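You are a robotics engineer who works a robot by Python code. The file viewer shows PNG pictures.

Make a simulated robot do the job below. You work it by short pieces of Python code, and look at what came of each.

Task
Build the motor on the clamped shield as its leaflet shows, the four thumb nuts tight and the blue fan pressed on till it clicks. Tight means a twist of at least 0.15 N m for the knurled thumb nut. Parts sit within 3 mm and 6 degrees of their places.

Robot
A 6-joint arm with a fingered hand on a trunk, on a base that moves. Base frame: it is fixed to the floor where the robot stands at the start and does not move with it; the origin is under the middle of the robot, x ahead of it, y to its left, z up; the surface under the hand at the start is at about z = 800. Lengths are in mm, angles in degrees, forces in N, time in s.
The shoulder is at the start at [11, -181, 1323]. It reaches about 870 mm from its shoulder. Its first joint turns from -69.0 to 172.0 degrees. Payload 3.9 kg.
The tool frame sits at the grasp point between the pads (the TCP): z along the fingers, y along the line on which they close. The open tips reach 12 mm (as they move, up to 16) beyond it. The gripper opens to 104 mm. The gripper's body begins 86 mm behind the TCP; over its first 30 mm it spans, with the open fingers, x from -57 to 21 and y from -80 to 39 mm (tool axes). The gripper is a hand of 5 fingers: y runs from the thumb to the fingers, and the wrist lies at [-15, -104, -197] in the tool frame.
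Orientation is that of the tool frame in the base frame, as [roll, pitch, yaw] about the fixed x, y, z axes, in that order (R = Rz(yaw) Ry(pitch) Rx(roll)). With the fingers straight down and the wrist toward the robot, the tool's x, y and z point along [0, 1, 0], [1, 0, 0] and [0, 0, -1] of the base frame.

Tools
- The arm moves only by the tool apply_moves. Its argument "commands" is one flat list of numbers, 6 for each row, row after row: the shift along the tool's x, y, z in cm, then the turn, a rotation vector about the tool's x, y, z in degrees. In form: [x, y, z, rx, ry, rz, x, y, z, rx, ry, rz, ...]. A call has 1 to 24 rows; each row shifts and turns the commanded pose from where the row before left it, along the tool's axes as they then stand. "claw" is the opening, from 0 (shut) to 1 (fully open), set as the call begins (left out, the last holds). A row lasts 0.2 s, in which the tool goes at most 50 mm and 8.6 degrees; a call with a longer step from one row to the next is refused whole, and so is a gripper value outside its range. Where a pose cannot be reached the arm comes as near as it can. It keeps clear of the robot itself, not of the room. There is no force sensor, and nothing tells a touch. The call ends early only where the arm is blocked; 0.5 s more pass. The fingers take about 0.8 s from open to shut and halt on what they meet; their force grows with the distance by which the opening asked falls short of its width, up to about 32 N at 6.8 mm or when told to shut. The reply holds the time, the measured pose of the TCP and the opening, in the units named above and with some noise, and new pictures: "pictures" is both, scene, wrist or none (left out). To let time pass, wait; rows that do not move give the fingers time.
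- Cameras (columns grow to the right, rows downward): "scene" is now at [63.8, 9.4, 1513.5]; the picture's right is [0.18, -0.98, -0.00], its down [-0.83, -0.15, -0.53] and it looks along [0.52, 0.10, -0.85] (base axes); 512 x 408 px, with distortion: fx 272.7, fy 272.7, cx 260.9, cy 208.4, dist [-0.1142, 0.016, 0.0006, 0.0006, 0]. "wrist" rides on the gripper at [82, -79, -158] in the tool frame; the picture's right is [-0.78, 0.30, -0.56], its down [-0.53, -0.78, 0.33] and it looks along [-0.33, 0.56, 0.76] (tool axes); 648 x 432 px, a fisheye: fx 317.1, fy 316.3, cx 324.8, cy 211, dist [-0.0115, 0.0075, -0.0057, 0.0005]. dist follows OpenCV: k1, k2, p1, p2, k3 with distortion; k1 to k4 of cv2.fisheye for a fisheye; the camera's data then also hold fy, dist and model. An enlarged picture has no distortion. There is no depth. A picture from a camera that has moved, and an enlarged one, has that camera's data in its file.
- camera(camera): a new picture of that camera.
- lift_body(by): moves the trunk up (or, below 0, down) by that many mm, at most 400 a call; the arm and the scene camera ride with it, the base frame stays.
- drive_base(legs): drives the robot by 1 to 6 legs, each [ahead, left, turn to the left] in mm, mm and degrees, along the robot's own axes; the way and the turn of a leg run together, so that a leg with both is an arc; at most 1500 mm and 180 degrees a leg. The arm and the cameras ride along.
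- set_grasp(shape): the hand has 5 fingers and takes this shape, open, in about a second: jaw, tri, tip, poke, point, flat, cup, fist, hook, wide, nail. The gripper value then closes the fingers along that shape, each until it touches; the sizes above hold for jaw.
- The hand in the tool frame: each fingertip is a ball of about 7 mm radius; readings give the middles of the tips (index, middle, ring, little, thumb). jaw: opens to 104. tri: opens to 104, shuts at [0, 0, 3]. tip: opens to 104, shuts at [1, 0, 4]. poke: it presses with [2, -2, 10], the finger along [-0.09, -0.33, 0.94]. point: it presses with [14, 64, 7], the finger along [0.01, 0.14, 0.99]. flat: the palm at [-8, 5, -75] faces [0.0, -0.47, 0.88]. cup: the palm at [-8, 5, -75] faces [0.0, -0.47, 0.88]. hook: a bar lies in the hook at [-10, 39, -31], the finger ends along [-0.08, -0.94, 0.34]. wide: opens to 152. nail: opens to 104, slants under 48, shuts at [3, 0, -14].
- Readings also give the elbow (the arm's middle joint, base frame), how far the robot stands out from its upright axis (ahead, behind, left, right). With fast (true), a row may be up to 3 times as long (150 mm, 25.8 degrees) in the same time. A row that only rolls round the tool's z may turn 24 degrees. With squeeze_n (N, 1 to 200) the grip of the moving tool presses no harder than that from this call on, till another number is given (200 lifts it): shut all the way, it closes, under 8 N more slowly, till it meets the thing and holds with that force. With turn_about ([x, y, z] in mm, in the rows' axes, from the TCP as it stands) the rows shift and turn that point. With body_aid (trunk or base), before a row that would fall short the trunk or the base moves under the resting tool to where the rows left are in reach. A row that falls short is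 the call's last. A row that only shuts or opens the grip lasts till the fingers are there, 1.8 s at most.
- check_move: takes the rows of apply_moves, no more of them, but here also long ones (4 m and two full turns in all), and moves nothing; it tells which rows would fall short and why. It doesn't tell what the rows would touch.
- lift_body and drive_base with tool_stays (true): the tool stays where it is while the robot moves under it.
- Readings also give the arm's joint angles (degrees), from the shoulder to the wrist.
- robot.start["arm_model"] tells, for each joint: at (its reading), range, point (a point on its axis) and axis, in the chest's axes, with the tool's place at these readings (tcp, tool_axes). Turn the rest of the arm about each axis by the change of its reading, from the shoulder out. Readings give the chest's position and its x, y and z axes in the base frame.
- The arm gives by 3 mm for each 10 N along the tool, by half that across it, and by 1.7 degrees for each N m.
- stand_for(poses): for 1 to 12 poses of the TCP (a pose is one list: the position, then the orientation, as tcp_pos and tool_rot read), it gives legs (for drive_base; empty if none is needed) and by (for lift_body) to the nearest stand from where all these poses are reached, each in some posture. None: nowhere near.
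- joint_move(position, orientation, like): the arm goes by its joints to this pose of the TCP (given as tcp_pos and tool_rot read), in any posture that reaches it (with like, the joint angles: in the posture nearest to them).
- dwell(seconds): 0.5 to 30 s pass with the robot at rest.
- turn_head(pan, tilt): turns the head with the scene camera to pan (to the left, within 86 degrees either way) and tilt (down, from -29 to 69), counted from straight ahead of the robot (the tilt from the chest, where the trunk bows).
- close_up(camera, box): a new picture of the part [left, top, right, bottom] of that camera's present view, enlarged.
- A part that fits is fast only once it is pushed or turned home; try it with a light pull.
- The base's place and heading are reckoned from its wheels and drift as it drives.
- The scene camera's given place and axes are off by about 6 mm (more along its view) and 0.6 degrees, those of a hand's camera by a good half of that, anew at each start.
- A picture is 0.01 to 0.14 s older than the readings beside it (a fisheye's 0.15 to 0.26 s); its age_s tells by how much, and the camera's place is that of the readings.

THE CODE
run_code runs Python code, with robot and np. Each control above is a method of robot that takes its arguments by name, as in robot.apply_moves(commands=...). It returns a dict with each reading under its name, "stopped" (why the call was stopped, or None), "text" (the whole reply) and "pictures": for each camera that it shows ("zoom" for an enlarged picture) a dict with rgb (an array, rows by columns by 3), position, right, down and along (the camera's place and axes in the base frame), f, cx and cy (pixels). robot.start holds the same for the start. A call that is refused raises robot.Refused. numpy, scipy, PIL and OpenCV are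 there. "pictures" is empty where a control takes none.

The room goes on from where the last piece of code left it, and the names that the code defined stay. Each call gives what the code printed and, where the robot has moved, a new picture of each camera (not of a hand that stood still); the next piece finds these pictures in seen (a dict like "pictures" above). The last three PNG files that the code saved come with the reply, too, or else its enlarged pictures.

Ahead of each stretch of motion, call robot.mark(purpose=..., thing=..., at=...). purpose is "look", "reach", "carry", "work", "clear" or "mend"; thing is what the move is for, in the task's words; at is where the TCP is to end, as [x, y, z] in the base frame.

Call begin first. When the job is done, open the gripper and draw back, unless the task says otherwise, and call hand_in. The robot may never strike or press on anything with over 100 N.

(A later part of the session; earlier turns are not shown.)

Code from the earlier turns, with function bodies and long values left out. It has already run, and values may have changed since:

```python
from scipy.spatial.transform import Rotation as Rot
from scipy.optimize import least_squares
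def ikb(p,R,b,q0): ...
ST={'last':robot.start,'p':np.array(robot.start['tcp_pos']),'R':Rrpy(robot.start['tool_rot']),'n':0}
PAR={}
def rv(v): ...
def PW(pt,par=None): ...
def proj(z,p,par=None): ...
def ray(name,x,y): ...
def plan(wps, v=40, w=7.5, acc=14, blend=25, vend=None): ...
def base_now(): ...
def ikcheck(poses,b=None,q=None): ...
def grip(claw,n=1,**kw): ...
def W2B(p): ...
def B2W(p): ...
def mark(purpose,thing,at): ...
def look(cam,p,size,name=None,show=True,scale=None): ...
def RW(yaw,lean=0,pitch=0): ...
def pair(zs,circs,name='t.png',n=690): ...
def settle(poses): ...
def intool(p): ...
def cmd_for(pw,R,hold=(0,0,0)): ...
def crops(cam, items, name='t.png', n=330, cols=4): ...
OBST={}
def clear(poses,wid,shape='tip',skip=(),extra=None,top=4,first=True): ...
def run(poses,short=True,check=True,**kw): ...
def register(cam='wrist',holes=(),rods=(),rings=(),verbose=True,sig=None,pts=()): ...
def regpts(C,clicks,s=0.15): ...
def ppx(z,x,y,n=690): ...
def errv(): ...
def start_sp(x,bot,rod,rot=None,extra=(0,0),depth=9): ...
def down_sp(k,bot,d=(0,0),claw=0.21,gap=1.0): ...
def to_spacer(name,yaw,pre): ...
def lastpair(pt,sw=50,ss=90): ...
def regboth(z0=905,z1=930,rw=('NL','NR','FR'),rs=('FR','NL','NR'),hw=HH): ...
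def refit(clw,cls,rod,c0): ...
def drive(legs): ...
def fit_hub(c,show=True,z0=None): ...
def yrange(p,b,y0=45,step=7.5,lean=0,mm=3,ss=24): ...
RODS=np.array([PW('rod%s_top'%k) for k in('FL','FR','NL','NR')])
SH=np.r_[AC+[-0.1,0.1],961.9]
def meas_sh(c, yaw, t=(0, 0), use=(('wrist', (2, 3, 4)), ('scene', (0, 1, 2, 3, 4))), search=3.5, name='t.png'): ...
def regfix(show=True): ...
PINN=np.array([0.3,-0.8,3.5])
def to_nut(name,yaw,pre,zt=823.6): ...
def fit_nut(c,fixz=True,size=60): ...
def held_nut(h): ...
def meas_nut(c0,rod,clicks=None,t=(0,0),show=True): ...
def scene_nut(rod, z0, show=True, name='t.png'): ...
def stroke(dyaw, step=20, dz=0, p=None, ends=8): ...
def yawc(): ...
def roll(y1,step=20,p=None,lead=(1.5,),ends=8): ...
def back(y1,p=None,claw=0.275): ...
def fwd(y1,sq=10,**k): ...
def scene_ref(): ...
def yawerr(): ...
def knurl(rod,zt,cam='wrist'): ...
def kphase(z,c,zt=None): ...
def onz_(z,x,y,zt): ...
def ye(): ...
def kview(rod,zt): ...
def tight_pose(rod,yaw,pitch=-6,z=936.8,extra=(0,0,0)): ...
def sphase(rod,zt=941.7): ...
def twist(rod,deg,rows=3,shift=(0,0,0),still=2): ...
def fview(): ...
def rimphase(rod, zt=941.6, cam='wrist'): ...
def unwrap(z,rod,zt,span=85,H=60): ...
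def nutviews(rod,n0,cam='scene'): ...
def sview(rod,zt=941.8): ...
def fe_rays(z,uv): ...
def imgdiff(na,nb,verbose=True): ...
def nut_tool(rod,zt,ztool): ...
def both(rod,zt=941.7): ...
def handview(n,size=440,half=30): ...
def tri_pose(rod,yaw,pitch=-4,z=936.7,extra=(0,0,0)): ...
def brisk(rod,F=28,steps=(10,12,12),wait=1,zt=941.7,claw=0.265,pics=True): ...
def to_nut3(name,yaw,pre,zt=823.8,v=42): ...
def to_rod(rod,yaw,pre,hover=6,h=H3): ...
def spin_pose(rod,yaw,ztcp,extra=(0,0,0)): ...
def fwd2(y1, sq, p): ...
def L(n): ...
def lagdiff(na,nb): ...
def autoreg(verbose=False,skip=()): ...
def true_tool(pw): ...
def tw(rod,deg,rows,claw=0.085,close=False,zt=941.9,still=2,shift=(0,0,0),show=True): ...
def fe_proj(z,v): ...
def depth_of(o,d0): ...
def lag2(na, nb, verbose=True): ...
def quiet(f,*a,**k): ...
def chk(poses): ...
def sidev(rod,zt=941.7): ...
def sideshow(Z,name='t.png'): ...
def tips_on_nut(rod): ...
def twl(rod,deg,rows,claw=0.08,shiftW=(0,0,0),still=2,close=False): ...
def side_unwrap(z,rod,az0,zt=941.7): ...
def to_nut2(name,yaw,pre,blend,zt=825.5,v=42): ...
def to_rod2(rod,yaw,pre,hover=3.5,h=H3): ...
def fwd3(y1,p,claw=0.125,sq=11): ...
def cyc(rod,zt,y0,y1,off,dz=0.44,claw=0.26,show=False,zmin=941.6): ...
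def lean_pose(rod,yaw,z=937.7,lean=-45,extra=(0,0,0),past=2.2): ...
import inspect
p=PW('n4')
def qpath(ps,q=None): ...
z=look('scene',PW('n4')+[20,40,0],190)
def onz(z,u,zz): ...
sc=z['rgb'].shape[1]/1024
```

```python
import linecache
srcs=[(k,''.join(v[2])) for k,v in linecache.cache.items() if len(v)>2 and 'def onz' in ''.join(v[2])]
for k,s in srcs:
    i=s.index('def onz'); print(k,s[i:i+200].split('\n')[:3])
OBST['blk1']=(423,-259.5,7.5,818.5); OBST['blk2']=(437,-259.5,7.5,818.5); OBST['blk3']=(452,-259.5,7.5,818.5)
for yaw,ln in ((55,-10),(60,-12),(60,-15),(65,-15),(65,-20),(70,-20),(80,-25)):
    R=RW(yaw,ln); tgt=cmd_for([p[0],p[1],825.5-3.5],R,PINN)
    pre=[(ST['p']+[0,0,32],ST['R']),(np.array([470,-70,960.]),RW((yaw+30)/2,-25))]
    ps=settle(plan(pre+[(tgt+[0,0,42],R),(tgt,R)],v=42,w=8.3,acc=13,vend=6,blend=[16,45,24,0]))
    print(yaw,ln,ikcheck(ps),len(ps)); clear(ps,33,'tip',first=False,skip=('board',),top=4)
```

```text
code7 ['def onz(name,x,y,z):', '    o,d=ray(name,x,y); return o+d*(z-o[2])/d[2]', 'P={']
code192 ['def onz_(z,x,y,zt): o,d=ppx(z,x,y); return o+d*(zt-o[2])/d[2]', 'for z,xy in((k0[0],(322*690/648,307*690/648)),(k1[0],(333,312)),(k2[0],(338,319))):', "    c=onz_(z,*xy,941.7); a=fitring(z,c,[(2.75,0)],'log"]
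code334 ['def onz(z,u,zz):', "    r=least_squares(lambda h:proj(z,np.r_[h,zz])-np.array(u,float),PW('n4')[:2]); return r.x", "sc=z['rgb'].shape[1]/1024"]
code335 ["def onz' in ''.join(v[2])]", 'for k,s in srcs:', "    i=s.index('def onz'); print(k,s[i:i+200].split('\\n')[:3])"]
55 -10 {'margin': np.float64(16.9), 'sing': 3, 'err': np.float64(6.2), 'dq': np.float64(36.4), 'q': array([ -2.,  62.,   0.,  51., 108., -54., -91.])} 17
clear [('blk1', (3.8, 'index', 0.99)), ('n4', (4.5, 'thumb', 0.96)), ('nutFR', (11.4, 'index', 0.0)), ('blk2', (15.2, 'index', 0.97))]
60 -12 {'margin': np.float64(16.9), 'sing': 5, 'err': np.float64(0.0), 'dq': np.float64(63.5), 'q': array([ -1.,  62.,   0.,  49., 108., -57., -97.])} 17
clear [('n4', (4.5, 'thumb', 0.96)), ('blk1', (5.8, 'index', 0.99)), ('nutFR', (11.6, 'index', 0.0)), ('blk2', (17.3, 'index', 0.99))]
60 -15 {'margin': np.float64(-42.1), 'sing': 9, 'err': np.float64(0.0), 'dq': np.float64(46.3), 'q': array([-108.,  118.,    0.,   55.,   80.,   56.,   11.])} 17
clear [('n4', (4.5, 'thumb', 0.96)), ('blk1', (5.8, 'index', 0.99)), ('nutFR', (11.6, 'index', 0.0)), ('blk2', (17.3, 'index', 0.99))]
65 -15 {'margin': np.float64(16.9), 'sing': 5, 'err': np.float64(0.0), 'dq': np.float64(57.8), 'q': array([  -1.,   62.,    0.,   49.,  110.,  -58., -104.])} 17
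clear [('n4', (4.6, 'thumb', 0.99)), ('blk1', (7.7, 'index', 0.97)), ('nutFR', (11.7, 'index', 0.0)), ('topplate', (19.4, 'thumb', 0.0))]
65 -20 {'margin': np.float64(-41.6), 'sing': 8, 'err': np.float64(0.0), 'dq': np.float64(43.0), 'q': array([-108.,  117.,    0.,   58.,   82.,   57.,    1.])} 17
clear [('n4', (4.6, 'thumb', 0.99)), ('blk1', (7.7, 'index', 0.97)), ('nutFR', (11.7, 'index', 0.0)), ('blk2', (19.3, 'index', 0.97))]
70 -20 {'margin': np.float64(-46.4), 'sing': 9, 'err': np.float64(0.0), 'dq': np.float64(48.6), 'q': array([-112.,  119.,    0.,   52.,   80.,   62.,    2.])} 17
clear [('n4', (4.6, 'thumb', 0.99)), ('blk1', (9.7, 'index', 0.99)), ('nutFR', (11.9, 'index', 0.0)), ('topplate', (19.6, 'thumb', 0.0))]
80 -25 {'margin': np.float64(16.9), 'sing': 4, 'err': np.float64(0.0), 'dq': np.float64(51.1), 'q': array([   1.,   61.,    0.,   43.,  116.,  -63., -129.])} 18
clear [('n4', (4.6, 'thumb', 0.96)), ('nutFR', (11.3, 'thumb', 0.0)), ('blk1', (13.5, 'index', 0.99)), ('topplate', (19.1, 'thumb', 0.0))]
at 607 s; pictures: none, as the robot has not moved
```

```python
def onz(name,x,y,z):
    o,d=ray(name,x,y); return o+d*(z-o[2])/d[2]
res=[]
for yaw,ln in ((58,-8),(62,-10),(65,-12),(70,-15)):
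    R=RW(yaw,ln); tgt=cmd_for([p[0],p[1],825.5-3.5],R,PINN)
    for wp in ((470,-70,960),(480,-50,935),(490,-60,920),(450,-90,930)):
        for ym in (30,45,60,75):
            for lm in (-25,-12,0):
                pre=[(ST['p']+[0,0,30],ST['R']),(np.array(wp,float),RW(ym,lm))]
                ps=settle(plan(pre+[(tgt+[0,0,38],R),(tgt,R)],v=42,w=8.3,acc=13,vend=6,blend=[16,45,22,0]))
                c=ikcheck(ps)
                if c['err']<.3 and c['margin']>5: res.append((c['sing'],c['dq'],len(ps),yaw,ln,wp,ym,lm))
res.sort(key=lambda r:(-r[0],r[1]))
for r in res[:25]: print(r)
```

```text
(26, np.float64(14.8), 22, 58, -8, (480, -50, 935), 75, 0)
(26, np.float64(14.8), 22, 65, -12, (480, -50, 935), 75, 0)
(26, np.float64(15.0), 20, 58, -8, (490, -60, 920), 45, 0)
(26, np.float64(15.0), 20, 65, -12, (490, -60, 920), 45, 0)
(26, np.float64(15.3), 20, 58, -8, (480, -50, 935), 45, 0)
(26, np.float64(15.3), 21, 58, -8, (480, -50, 935), 75, -12)
(26, np.float64(15.3), 20, 65, -12, (480, -50, 935), 45, 0)
(26, np.float64(15.3), 21, 65, -12, (480, -50, 935), 75, -12)
(26, np.float64(15.6), 21, 58, -8, (490, -60, 920), 75, 0)
(26, np.float64(15.6), 21, 65, -12, (490, -60, 920), 75, 0)
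(26, np.float64(16.1), 19, 58, -8, (490, -60, 920), 30, 0)
(26, np.float64(16.1), 20, 58, -8, (490, -60, 920), 60, 0)
(26, np.float64(16.1), 20, 65, -12, (490, -60, 920), 60, 0)
(26, np.float64(16.3), 21, 58, -8, (470, -70, 960), 75, 0)
(26, np.float64(16.3), 20, 58, -8, (480, -50, 935), 60, 0)
(26, np.float64(16.3), 20, 58, -8, (490, -60, 920), 75, -12)
(26, np.float64(16.3), 21, 65, -12, (470, -70, 960), 75, 0)
(26, np.float64(16.3), 20, 65, -12, (480, -50, 935), 60, 0)
(26, np.float64(16.3), 20, 65, -12, (490, -60, 920), 75, -12)
(26, np.float64(17.0), 20, 58, -8, (470, -70, 960), 60, 0)
(26, np.float64(17.0), 20, 58, -8, (450, -90, 930), 75, 0)
(26, np.float64(17.0), 20, 65, -12, (470, -70, 960), 60, 0)
(26, np.float64(17.0), 20, 65, -12, (450, -90, 930), 75, 0)
(26, np.float64(17.1), 19, 58, -8, (490, -60, 920), 60, -12)
(26, np.float64(17.1), 19, 65, -12, (490, -60, 920), 60, -12)
at 607 s; pictures: none, as the robot has not moved
```

```python
R=RW(65,-12); tgt=cmd_for([p[0],p[1],825.5-3.5],R,PINN)
pre=[(ST['p']+[0,0,30],ST['R']),(np.array([485,-60,940.]),RW(50,-8))]
ps=settle(plan(pre+[(tgt+[0,0,38],R),(tgt,R)],v=42,w=8.3,acc=13,vend=6,blend=[16,45,22,0]))
print(ikcheck(ps),len(ps)); cl=clear(ps,33,'tip',first=False,skip=('board',),top=6); t=chk(ps); print(t)
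c=ikcheck(ps)
if cl>4 and c['sing']>18 and t.startswith('every'):
    mark('reach','last thumb nut',tgt); run(ps,claw=0.32)
    C=crops('wrist',[('n4',12),(np.r_[352.3,-284.0,813.1],8),('bscrew2',8),('screwR',8),('bscrew1',8)],name='t.png'); print([c[0] for c in C])
```

```text
{'margin': np.float64(16.9), 'sing': 26, 'err': np.float64(0.0), 'dq': np.float64(17.4), 'q': array([   6.,   60.,    0.,   43.,  105.,  -64., -104.])} 19
clear [('n4', (4.6, 'thumb', 0.99)), ('blk1', (7.8, 'index', 0.99)), ('nutFR', (10.9, 'thumb', 0.0)), ('topplate', (18.8, 'thumb', 0.0)), ('rodFR', (19.0, 'thumb', 0.0)), ('blk2', (19.4, 'index', 0.99))]
every row is in reach
fingertips at the last pose, as now bent (base frame): [[401.0, -244.0, 822.0], [387.0, -267.0, 875.0], [399.0, -275.0, 887.0], [408.0, -281.0, 894.0], [380.0, -286.0, 823.0]]
n 316 t 611.3 tcp [ 389.27 -264.54  825.92] ylp [ 64.52 -11.71   0.18] err [-4.68  0.14  0.23] rd [-5.05  0.28 -0.19] [-0.04  0.34 -0.47] w 30.4 i [0.6, 23.1, 3.6] t [0.4, -25.6, 4.1] stop None
['n4', array([ 352.3, -284. ,  813.1]), 'bscrew2', 'screwR', 'bscrew1']
at 611 s; pictures: scene, wrist, t.png
```

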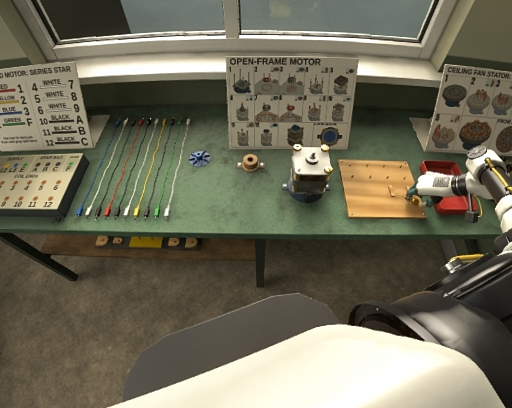

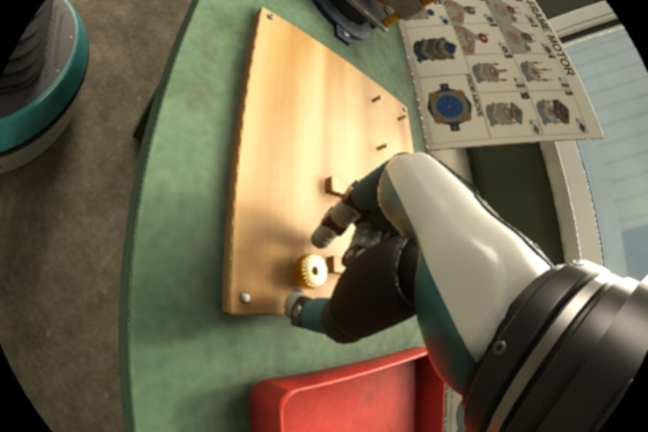

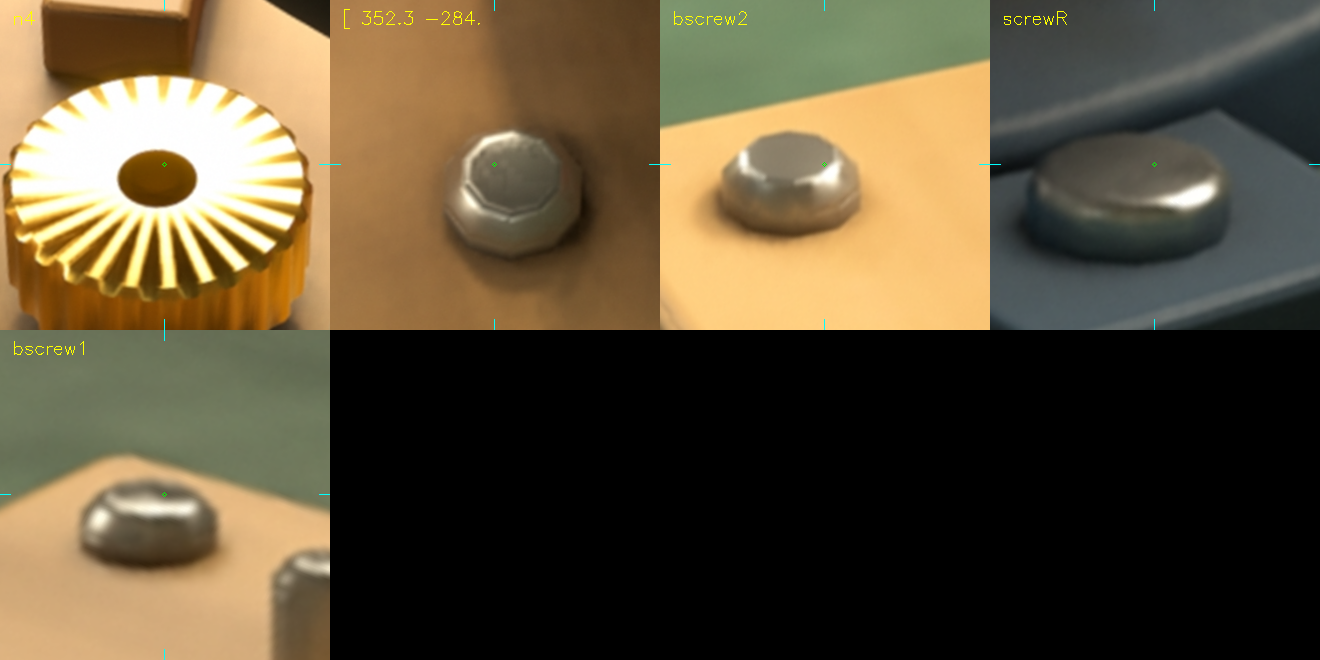

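```python
register('wrist',pts=regpts(C,[(157,178),(790,157),(1130,171),(150,499)]),sig=[1.5,1.5,1.5,.3,.3,.3])
n4=PW('n4'); print('top in tool',intool(n4),'grip point in tool',intool(n4-[0,0,4.2])); tips_on_nut(n4)
zs=look('scene',n4,90)
```

```text
reg wrist [ 2.41 -0.21 -1.1   0.17 -0.05  0.2 ] res [ 0.19 -0.16 -0.52  0.63  0.97 -0.77 -0.44  0.29]
top in tool [-4.41  1.18  2.9 ] grip point in tool [-3.56  1.2   7.01]
   index past the axis -2.5, along y 22.8, R 22.9, z 821.2
   thumb past the axis -2.2, along y -25.9, R 26.0, z 820.7
at 611 s; pictures: s316_1268.png
```

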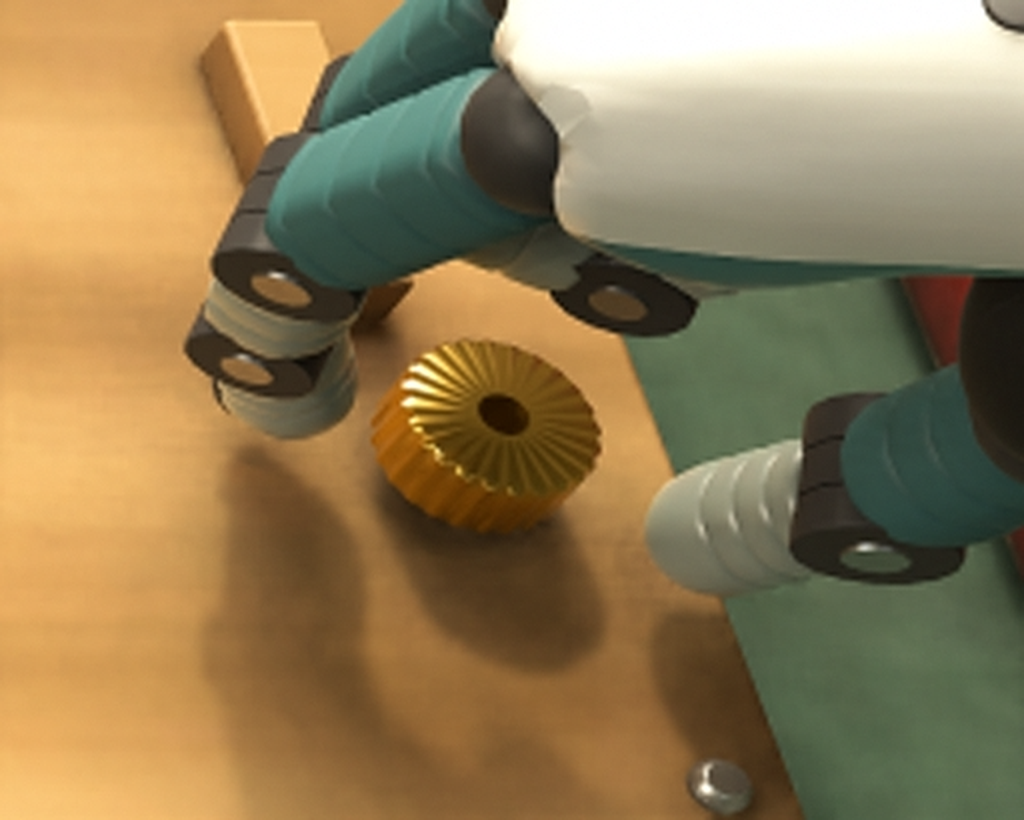

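```python
h=tips_on_nut(n4); yv=ST['R'][:,1]
p=ST['p']+2.5*h+0.8*yv+[0,0,-1.2]
mark('reach','last thumb nut',p)
run([(p,ST['R'])]*2)
C=crops('wrist',[('n4',12),('bscrew2',8),('screwR',8),('bscrew1',8)],name='t.png')
```

```text
index past the axis -2.5, along y 22.8, R 22.9, z 821.2
   thumb past the axis -2.2, along y -25.9, R 26.0, z 820.7
n 317 t 611.9 tcp [ 392.55 -263.96  825.68] ylp [ 64.33 -11.81  -0.02] err [-4.    1.06  1.19] rd [-3.74  1.32  0.71] [ 0.1   0.16 -0.62] w 30.4 i [0.6, 23.1, 3.6] t [0.4, -25.6, 4.1] stop None
at 612 s; pictures: scene, wrist, t.png
```

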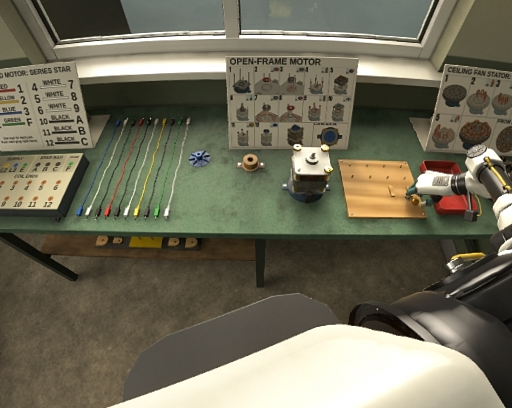

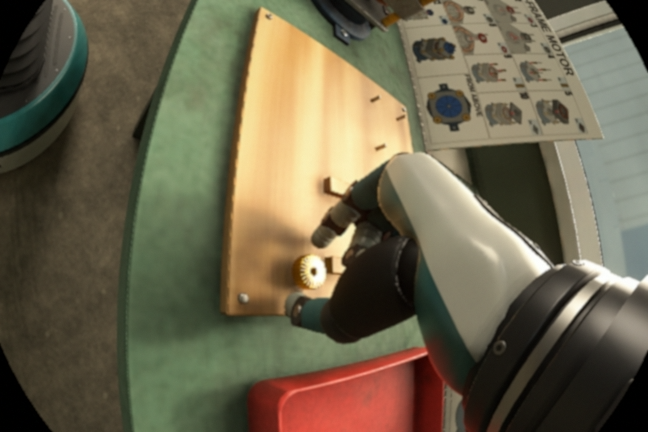

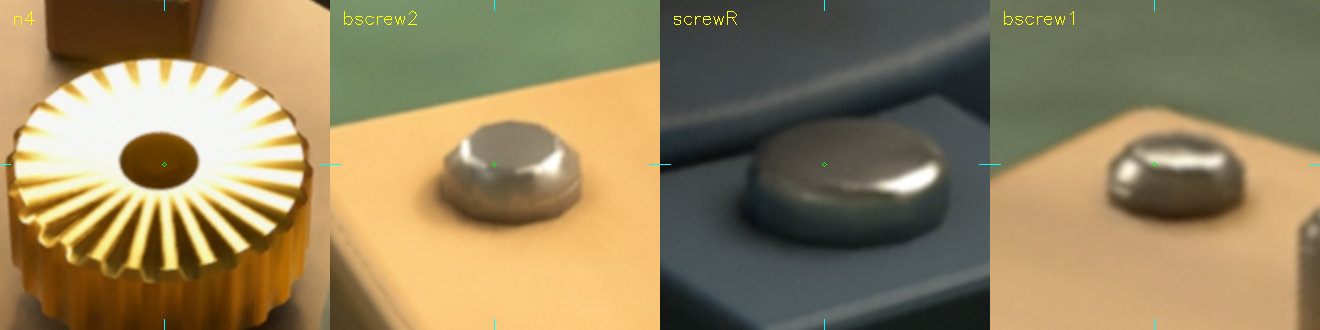

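```python
register('wrist',pts=regpts(C,[(159,160),(511,147),(847,156),(1176,152)]),sig=[1.5,1.5,1.5,.3,.3,.3]); tips_on_nut(n4)
```

```text
reg wrist [ 0.08 -0.41 -0.55  0.07  0.03  0.31] res [ 0.23 -0.11 -0.68  0.34  0.96 -0.45 -0.41  0.25]
   index past the axis -1.8, along y 23.5, R 23.6, z 821.5
   thumb past the axis -1.5, along y -25.2, R 25.2, z 821.0
at 612 s; pictures: none, as the robot has not moved
```

```python
p=ST['p']+1.9*h+[0,0,-1.3]
run([(p,ST['R'])]*2)
C=crops('wrist',[('n4',12),('bscrew2',8),('screwR',8),('bscrew1',8)],name='t.png')
```

```text
n 318 t 612.5 tcp [ 394.96 -265.15  824.39] ylp [ 64.52 -11.66  -0.03] err [-3.3   0.69  1.21] rd [-3.46  0.53  0.41] [ 0.17  0.3  -0.43] w 30.4 i [0.6, 23.1, 3.6] t [0.4, -25.6, 4.1] stop None
at 612 s; pictures: scene, wrist, t.png
```

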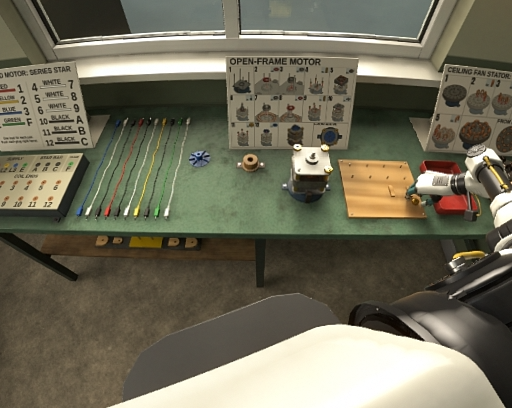

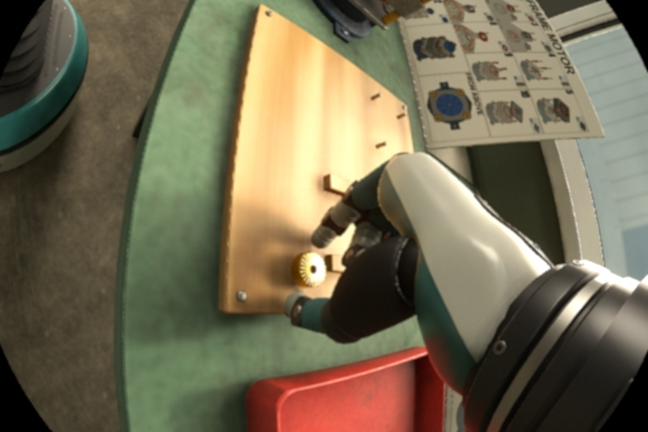

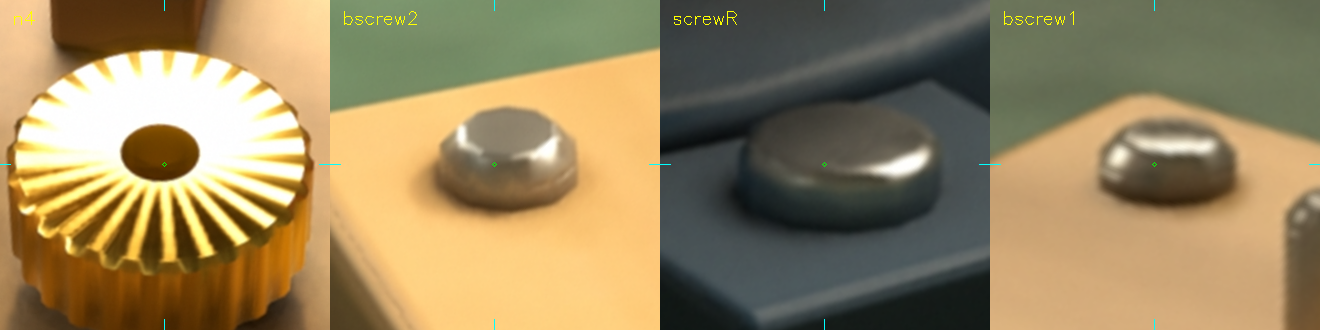

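```python
register('wrist',pts=regpts(C,[(160,153),(506,133),(839,140),(1168,137)]),sig=[1.5,1.5,1.5,.3,.3,.3]); tips_on_nut(n4)
d=PAR['p:wrist:%d'%ST['n']]; Rt=rv(d[3:])@ST['Rm']; o=ST['pm']+d[:3]; g=Rt.T@(W2B(n4-[0,0,4.2])-o); print('grip point in tool',g)
if abs(g[0]-0.4)<1.1 and abs(g[2]-3.6)<1.2:
    grip(0,squeeze_n=8); print(ST['last']['fingertips'])
    zw=look('wrist',n4-[0,0,4],55,show=False); zs=look('scene',n4-[0,0,4],75,show=False); pair([zw,zs],[(n4,2.78),(n4,10.8)],'t.png')
```

```text
reg wrist [ 0.04 -0.34 -1.26  0.01 -0.    0.21] res [ 0.22 -0.16 -0.75  0.37  0.99 -0.48 -0.39  0.29]
   index past the axis 0.8, along y 23.5, R 23.5, z 819.5
   thumb past the axis 1.1, along y -25.2, R 25.2, z 819.0
grip point in tool [ 1.35 -0.43  3.15]
n 319 t 613.8 tcp [ 394.73 -265.3   824.34] ylp [ 64.5  -11.66   0.02] err [-3.53  0.53  1.15] rd [-3.66  0.33  0.41] [ 0.13  0.31 -0.46] w 15.5 i [0.4, 15.6, 3.6] t [0.6, -16.8, 4.0] stop None
[[0.4, 15.6, 3.6], [-9.5, -3.9, -51.9], [-25.1, -7.6, -60.0], [-36.2, -8.3, -66.0], [0.6, -16.8, 4.0]]
at 614 s; pictures: scene, wrist, t.png
```

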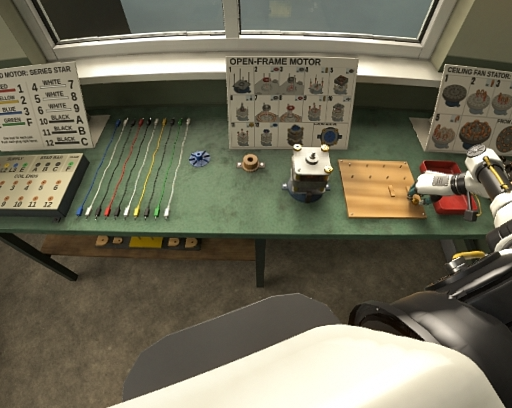

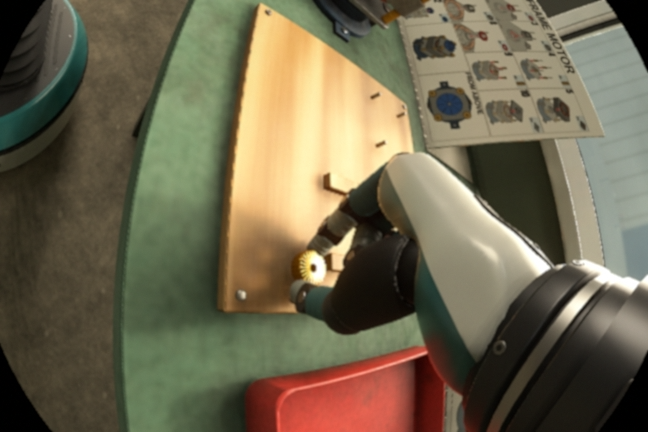

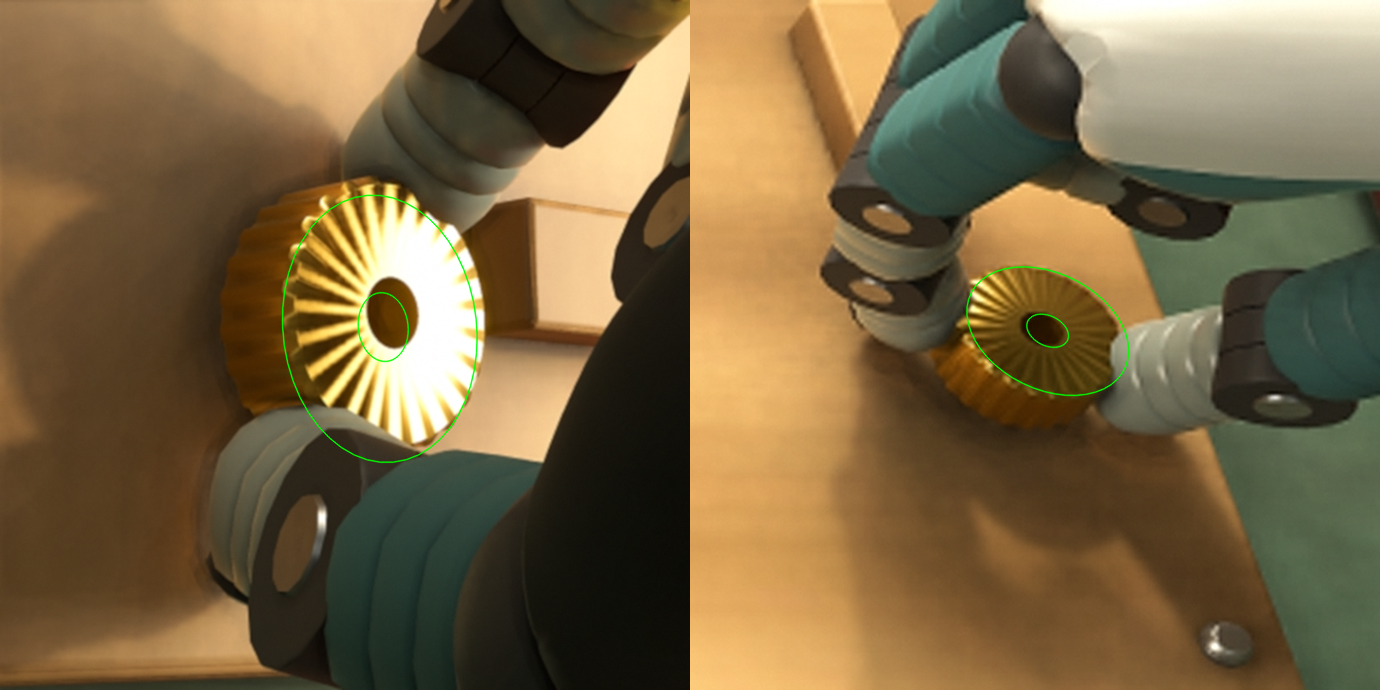

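```python
C=crops('wrist',[('bscrew2',8),('screwR',8),('bscrew1',8),(np.r_[352.3,-284.0,813.1],8)],name='u.png')
x=lag2(318,319)
# carry the registration over
def carry(na,nb,x):
    la,lb=L(na),L(nb); d=PAR['p:wrist:%d'%na]; Ra=rv(d[3:])@la['Rm']; oa=la['pm']+d[:3]
    dR=la['cmdR'].T@lb['cmdR']; dp=la['cmdR'].T@(lb['cmd']-la['cmd'])
    Rb=Ra@dR@rv(x[3:]); ob=oa+Ra@(dp+dR@x[:3])
    PAR['p:wrist:%d'%nb]=np.r_[ob-lb['pm'],Rot.from_matrix(Rb@lb['Rm'].T).as_rotvec(degrees=True)]; return PAR['p:wrist:%d'%nb]
print(carry(318,319,x))
PAR['p:scene:%d'%ST['n']]=PAR['p:scene:134'].copy()
xx,bot=meas_nut(n4+[0,0.3,0.3],n4)
def ttool(pw):
    d=PAR.get('p:wrist:%d'%ST['n'],np.zeros(6)); return (rv(d[3:])@ST['Rm']).T@(W2B(pw)-ST['pm']-d[:3])
print('top',ttool(xx[:3]),'foot',ttool(bot))
```

```text
318 319 n 513 shift [-0.72 -0.13  0.53] rot [ 0.02 -0.01  0.02] sd [0.01 0.01] res 0.13
[ 0.95 -0.65 -1.59  0.04 -0.02  0.21]
   wrist (array([ 396.67, -266.77,  824.27]), array([2.78]), 1.0)
   scene (array([ 396.51, -266.24,  824.27]), array([2.79]), 1.0)
hole [ 397.   -266.68  823.76] [0.11, 0.11] fit [ 396.96 -266.67  823.74   -1.36    2.02] [102, 107] 0.36 tool [0.16 0.09 0.56] foot-rod [  0.06   0.1  -12.52]
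top [ 0.99  0.27 -1.21] foot [ 3.73 -0.19 10.77]
at 614 s; pictures: u.png, t.png
```

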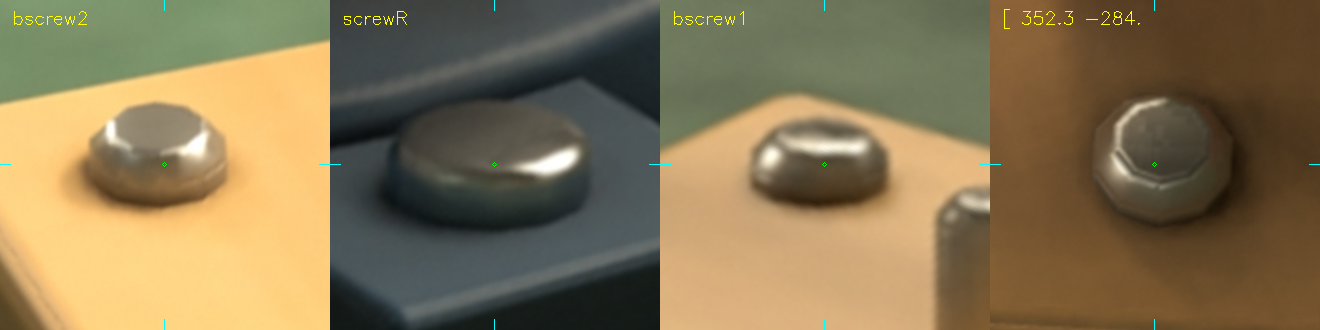

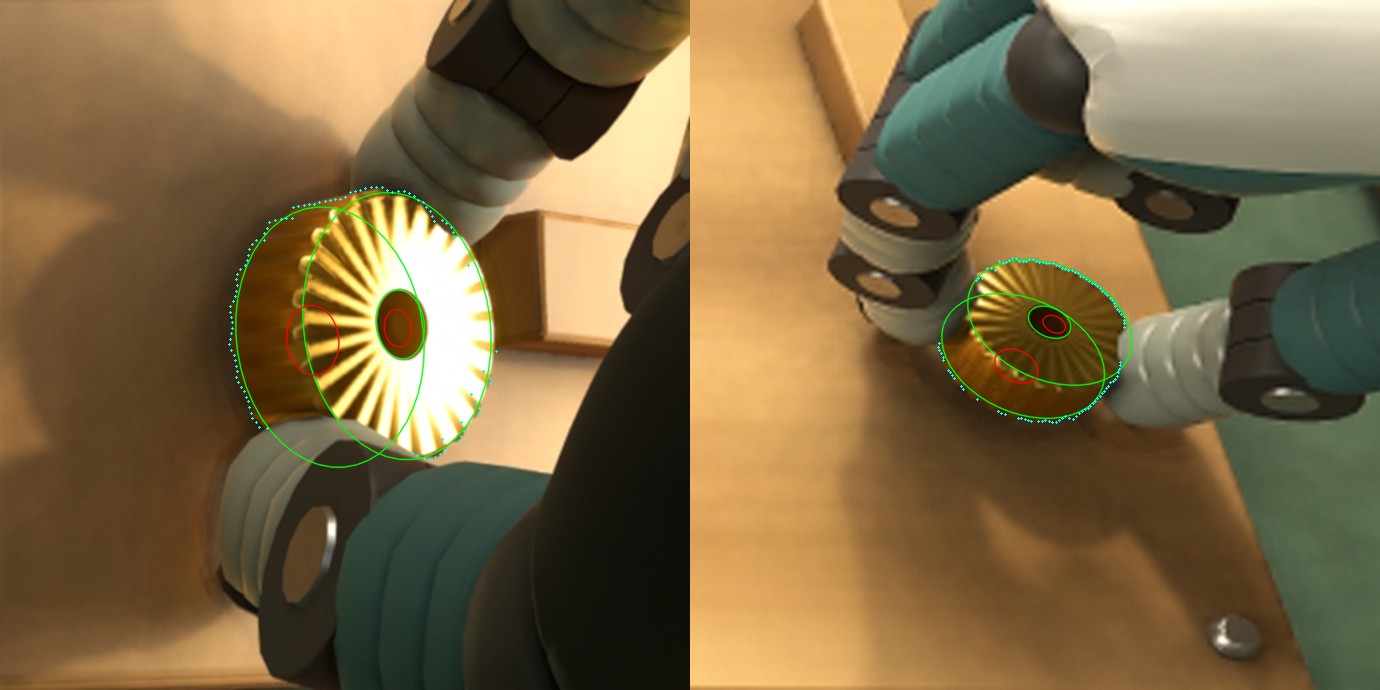

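```python
H4=ttool(xx[:3]); F4=ttool(bot); rod=RODS[2]; OBST.pop('n4',None)
heldx=np.array([[*(H4+(F4-H4)/12.3*4+7*(np.cos(a)*np.array([.97,0,-.22])+np.sin(a)*np.array([0,1,0]))),4.2] for a in np.arange(8)*np.pi/4]+[[*(H4+(F4-H4)/12.3*7),5.3]])
res=[]
for yaw in (100,):
  R=RW(yaw,-12); tgt=cmd_for(np.r_[rod[:2],rod[2]+3.5],R,F4)+[1.0,0,0]
  for wp in ((420,-100,950),(440,-90,945),(410,-60,965),(440,-60,965),(400,-90,940)):
    for ym in (65,75,85):
      for lm in (-12,-6):
        pre=[(ST['p']+[0,0,40],ST['R']),(np.array(wp,float),RW(ym,lm))]
        ps=settle(plan(pre+[(tgt+[0,0,34],R),(tgt,R)],v=44,acc=9,vend=6,blend=[22,45,24,0]))
        c=ikcheck(ps)
        if c['err']<.3 and c['margin']>5: res.append((c['sing'],c['dq'],len(ps),yaw,wp,ym,lm))
res.sort(key=lambda r:(-r[0],r[1]))
for r in res[:12]: print(r)
```

```text
(25, np.float64(6.7), 19, 100, (440, -90, 945), 85, -6)
(25, np.float64(7.3), 19, 100, (420, -100, 950), 85, -6)
(25, np.float64(7.5), 19, 100, (440, -90, 945), 85, -12)
(25, np.float64(7.5), 19, 100, (440, -60, 965), 85, -6)
(25, np.float64(7.7), 19, 100, (440, -90, 945), 75, -6)
(25, np.float64(8.2), 19, 100, (400, -90, 940), 85, -6)
(25, np.float64(8.3), 19, 100, (420, -100, 950), 85, -12)
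(25, np.float64(8.3), 19, 100, (440, -60, 965), 85, -12)
(25, np.float64(8.4), 19, 100, (440, -60, 965), 75, -6)
(25, np.float64(8.5), 19, 100, (420, -100, 950), 75, -6)
(25, np.float64(8.5), 19, 100, (410, -60, 965), 85, -6)
(25, np.float64(8.8), 19, 100, (440, -90, 945), 75, -12)
at 614 s; pictures: none, as the robot has not moved
```

```python
R=RW(102,-12); tgt=cmd_for(np.r_[rod[:2],rod[2]+3.5],R,F4)+[1.0,0,0]
pre=[(ST['p']+[0,0,40],ST['R']),(np.array([412,-60,962.]),RW(84,-12))]
ps=settle(plan(pre+[(tgt+[0,0,30],R),(tgt,R)],v=44,acc=9,vend=6,blend=[22,45,22,0]))
c=ikcheck(ps); print(c,len(ps)); cl=clear(ps,18,'tip',first=False,skip=('board',),extra=heldx,top=8); t=chk(ps); print(t)
if cl>2.5 and c['sing']>18 and t.startswith('every'):
    mark('carry','last thumb nut',tgt); run(ps)
    C=crops('wrist',[(SH,10),(np.r_[RODS[0][:2],941.7],8),(np.r_[RODS[1][:2],941.7],8),(np.r_[RODS[3][:2],941.7],8),(rod,10),('screwL',8),('screwR',8),('fan',16)],name='t.png'); print([c[0] for c in C])
```

```text
{'margin': np.float64(21.2), 'sing': 25, 'err': np.float64(0.0), 'dq': np.float64(10.3), 'q': array([ 19.,  34.,   0.,  99.,  68., -93., -70.])} 18
clear [('rodNL', (3.5, 'held', 0.99)), ('blk1', (11.1, 'index', 0.0)), ('topplate', (13.8, 'held', 0.99)), ('nutNR', (17.7, 'index', 0.68)), ('hub', (18.0, 'thumb', 0.99)), ('blk2', (20.4, 'index', 0.0)), ('rodNR', (21.3, 'index', 0.71)), ('shaft', (22.0, 'thumb', 0.98))]
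every row is in reach
fingertips at the last pose, as now bent (base frame): [[414.0, 133.0, 951.0], [416.0, 113.0, 1007.0], [430.0, 113.0, 1019.0], [439.0, 114.0, 1027.0], [420.0, 102.0, 952.0]]
n 320 t 618.3 tcp [418.12 118.73 956.62] ylp [101.74 -11.76  -0.12] err [0.28 1.63 2.  ] rd [-1.74  0.6   0.19] [ 0.07  0.25 -0.2 ] w 15.1 i [-0.2, 14.9, 4.0] t [0.4, -15.7, 3.1] stop None
[array([457.58,  75.31, 961.9 ]), array([497.59, 115.27, 941.7 ]), array([497.74,  35.26, 941.7 ]), array([417.73,  35.14, 941.7 ]), array([417.68, 115.16, 939.6 ]), 'screwL', 'screwR', 'fan']
at 618 s; pictures: scene, wrist, t.png
```

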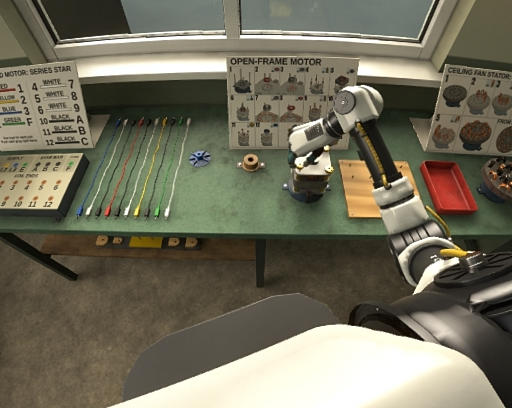

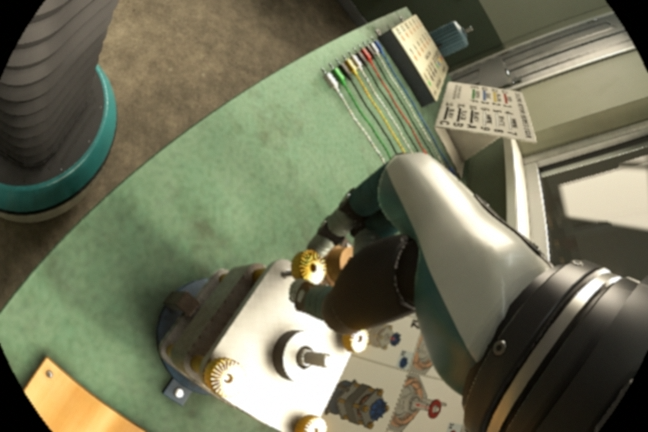

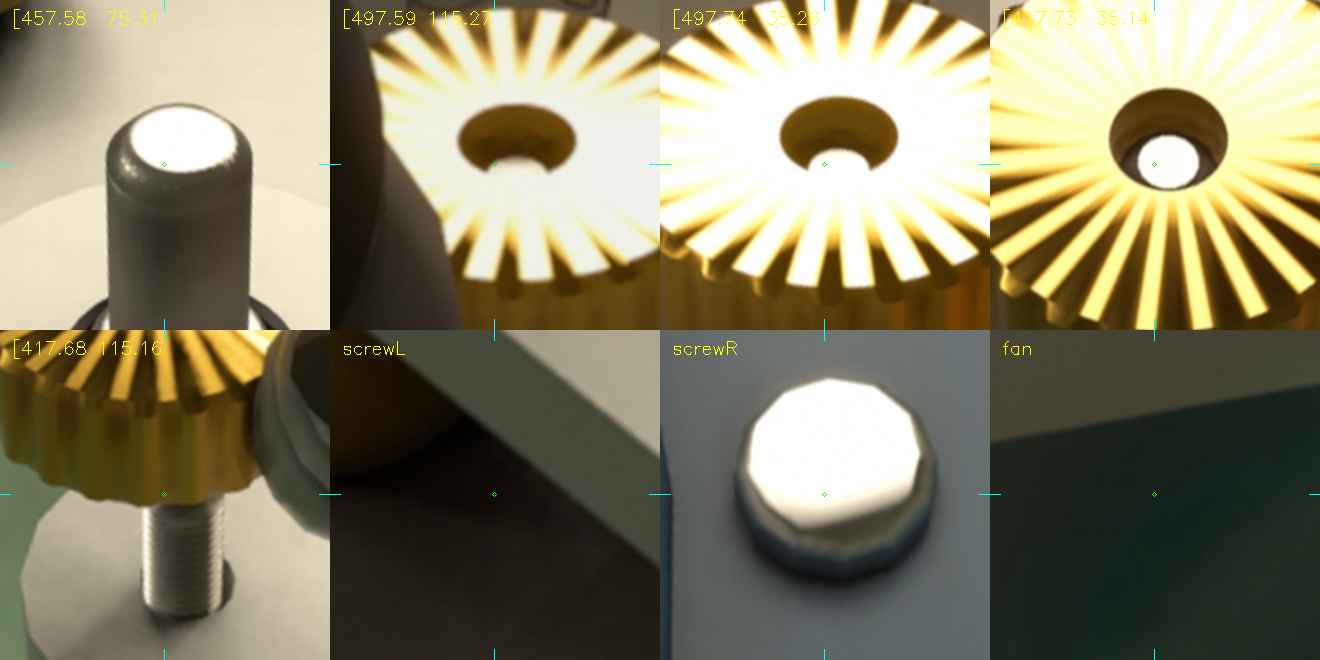

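```python
register('wrist',pts=regpts(C,[(183,139),(517,141),(839,135),(1168,139),(834,459)]),sig=[1.5,1.5,1.5,.3,.3,.3])
PAR['p:scene:%d'%ST['n']]=PAR['p:scene:134'].copy()
def ftool(t):
    d=PAR.get('p:wrist:%d'%ST['n'],np.zeros(6)); return B2W(ST['pm']+d[:3]+rv(d[3:])@ST['Rm']@np.asarray(t,float))
print('expected top',ftool(H4),'foot-rod',ftool(F4)-rod)
xx,bot=meas_nut(ftool(H4),rod); print('top',ttool(xx[:3]),'foot',ttool(bot))
C2=crops('scene',[(SH,10),(np.r_[RODS[0][:2],941.7],10),(np.r_[RODS[1][:2],941.7],10),(np.r_[RODS[3][:2],941.7],10),(rod,14)],name='u.png')
```

```text
reg wrist [-1.26  0.51 -0.76  0.02  0.1   0.05] res [-1.96 -1.44  0.5   0.36  0.18 -0.01  0.46  0.77 -0.22 -0.17]
expected top [417.59 117.78 956.84] foot-rod [-0.26  2.15  4.95]
   wrist (array([417.52, 117.99, 956.84]), array([2.81]), 1.0)
   scene (array([417.19, 117.39, 956.84]), array([2.71]), 1.0)
hole [416.98 117.5  957.37] [0.19, 0.19] fit [416.94 117.48 957.33   0.46  -0.3 ] [104, 93] 0.32 tool [ 2.79  0.86 -1.34] foot-rod [-0.67  2.41  5.43]
top [ 1.57  0.1  -1.83] foot [ 3.98  0.15 10.23]
at 618 s; pictures: t.png, u.png
```

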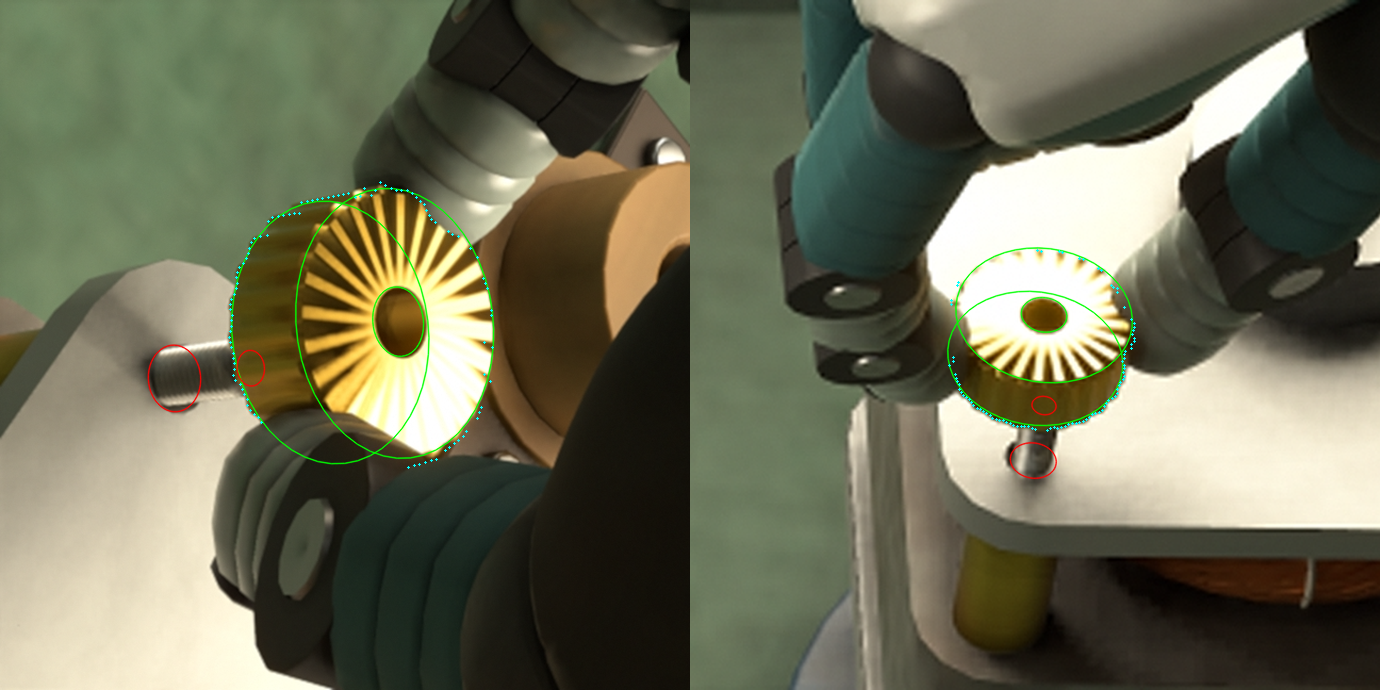

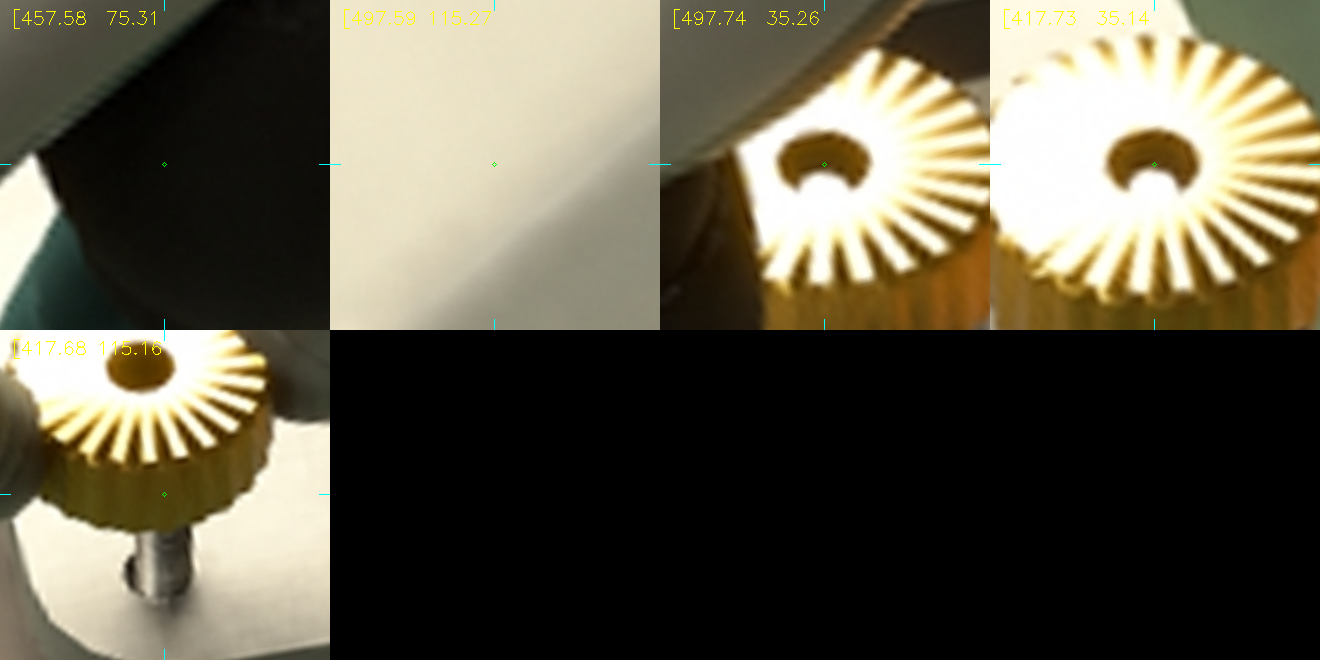

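```python
H4=(H4+ttool(xx[:3]))/2; F4=(F4+ttool(bot))/2
p=ST['p']+[0.5,-2.4,-3.6]; mark('carry','last thumb nut',p)
run([(ST['p']+[0.4,-2.0,-2.0],ST['R']),(p,ST['R']),(p,ST['R'])])
C=crops('wrist',[(SH,10),(np.r_[RODS[0][:2],941.7],8),(np.r_[RODS[1][:2],941.7],8),(np.r_[RODS[3][:2],941.7],8),('screwR',8)],name='u.png')
x=lag2(320,321); print(carry(320,321,x)); PAR['p:scene:%d'%ST['n']]=PAR['p:scene:134'].copy()
print('expected top',ftool(H4),'foot-rod',ftool(F4)-rod)
xx,bot=meas_nut(ftool(H4),rod)
```

```text
n 321 t 619.0 tcp [417.63 114.97 949.89] ylp [101.63 -11.71  -0.18] err [-0.71  0.27 -1.12] rd [-1.04  0.5  -0.81] [ 0.11  0.32 -0.29] w 15.1 i [-0.2, 14.9, 4.0] t [0.4, -15.7, 3.1] stop None
320 321 n 695 shift [ 0.19 -0.06  0.13] rot [-0.01  0.03  0.05] sd [0.02 0.  ] res 0.09
[-0.46  1.78  2.2  -0.01  0.06  0.1 ]
expected top [417.59 115.15 953.32] foot-rod [-0.15 -0.2   1.42]
   wrist (array([417.71, 115.32, 953.32]), array([2.82]), 1.0)
   scene (array([416.67, 114.73, 953.32]), array([2.71]), 1.0)
hole [417.   114.83 953.62] [0.45, 0.45] fit [416.99 114.82 953.6    4.16  -7.1 ] [118, 48] 0.39 tool [ 1.49  1.83 -4.11] foot-rod [0.83 0.54 1.83]
at 619 s; pictures: scene, wrist, u.png, t.png
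```

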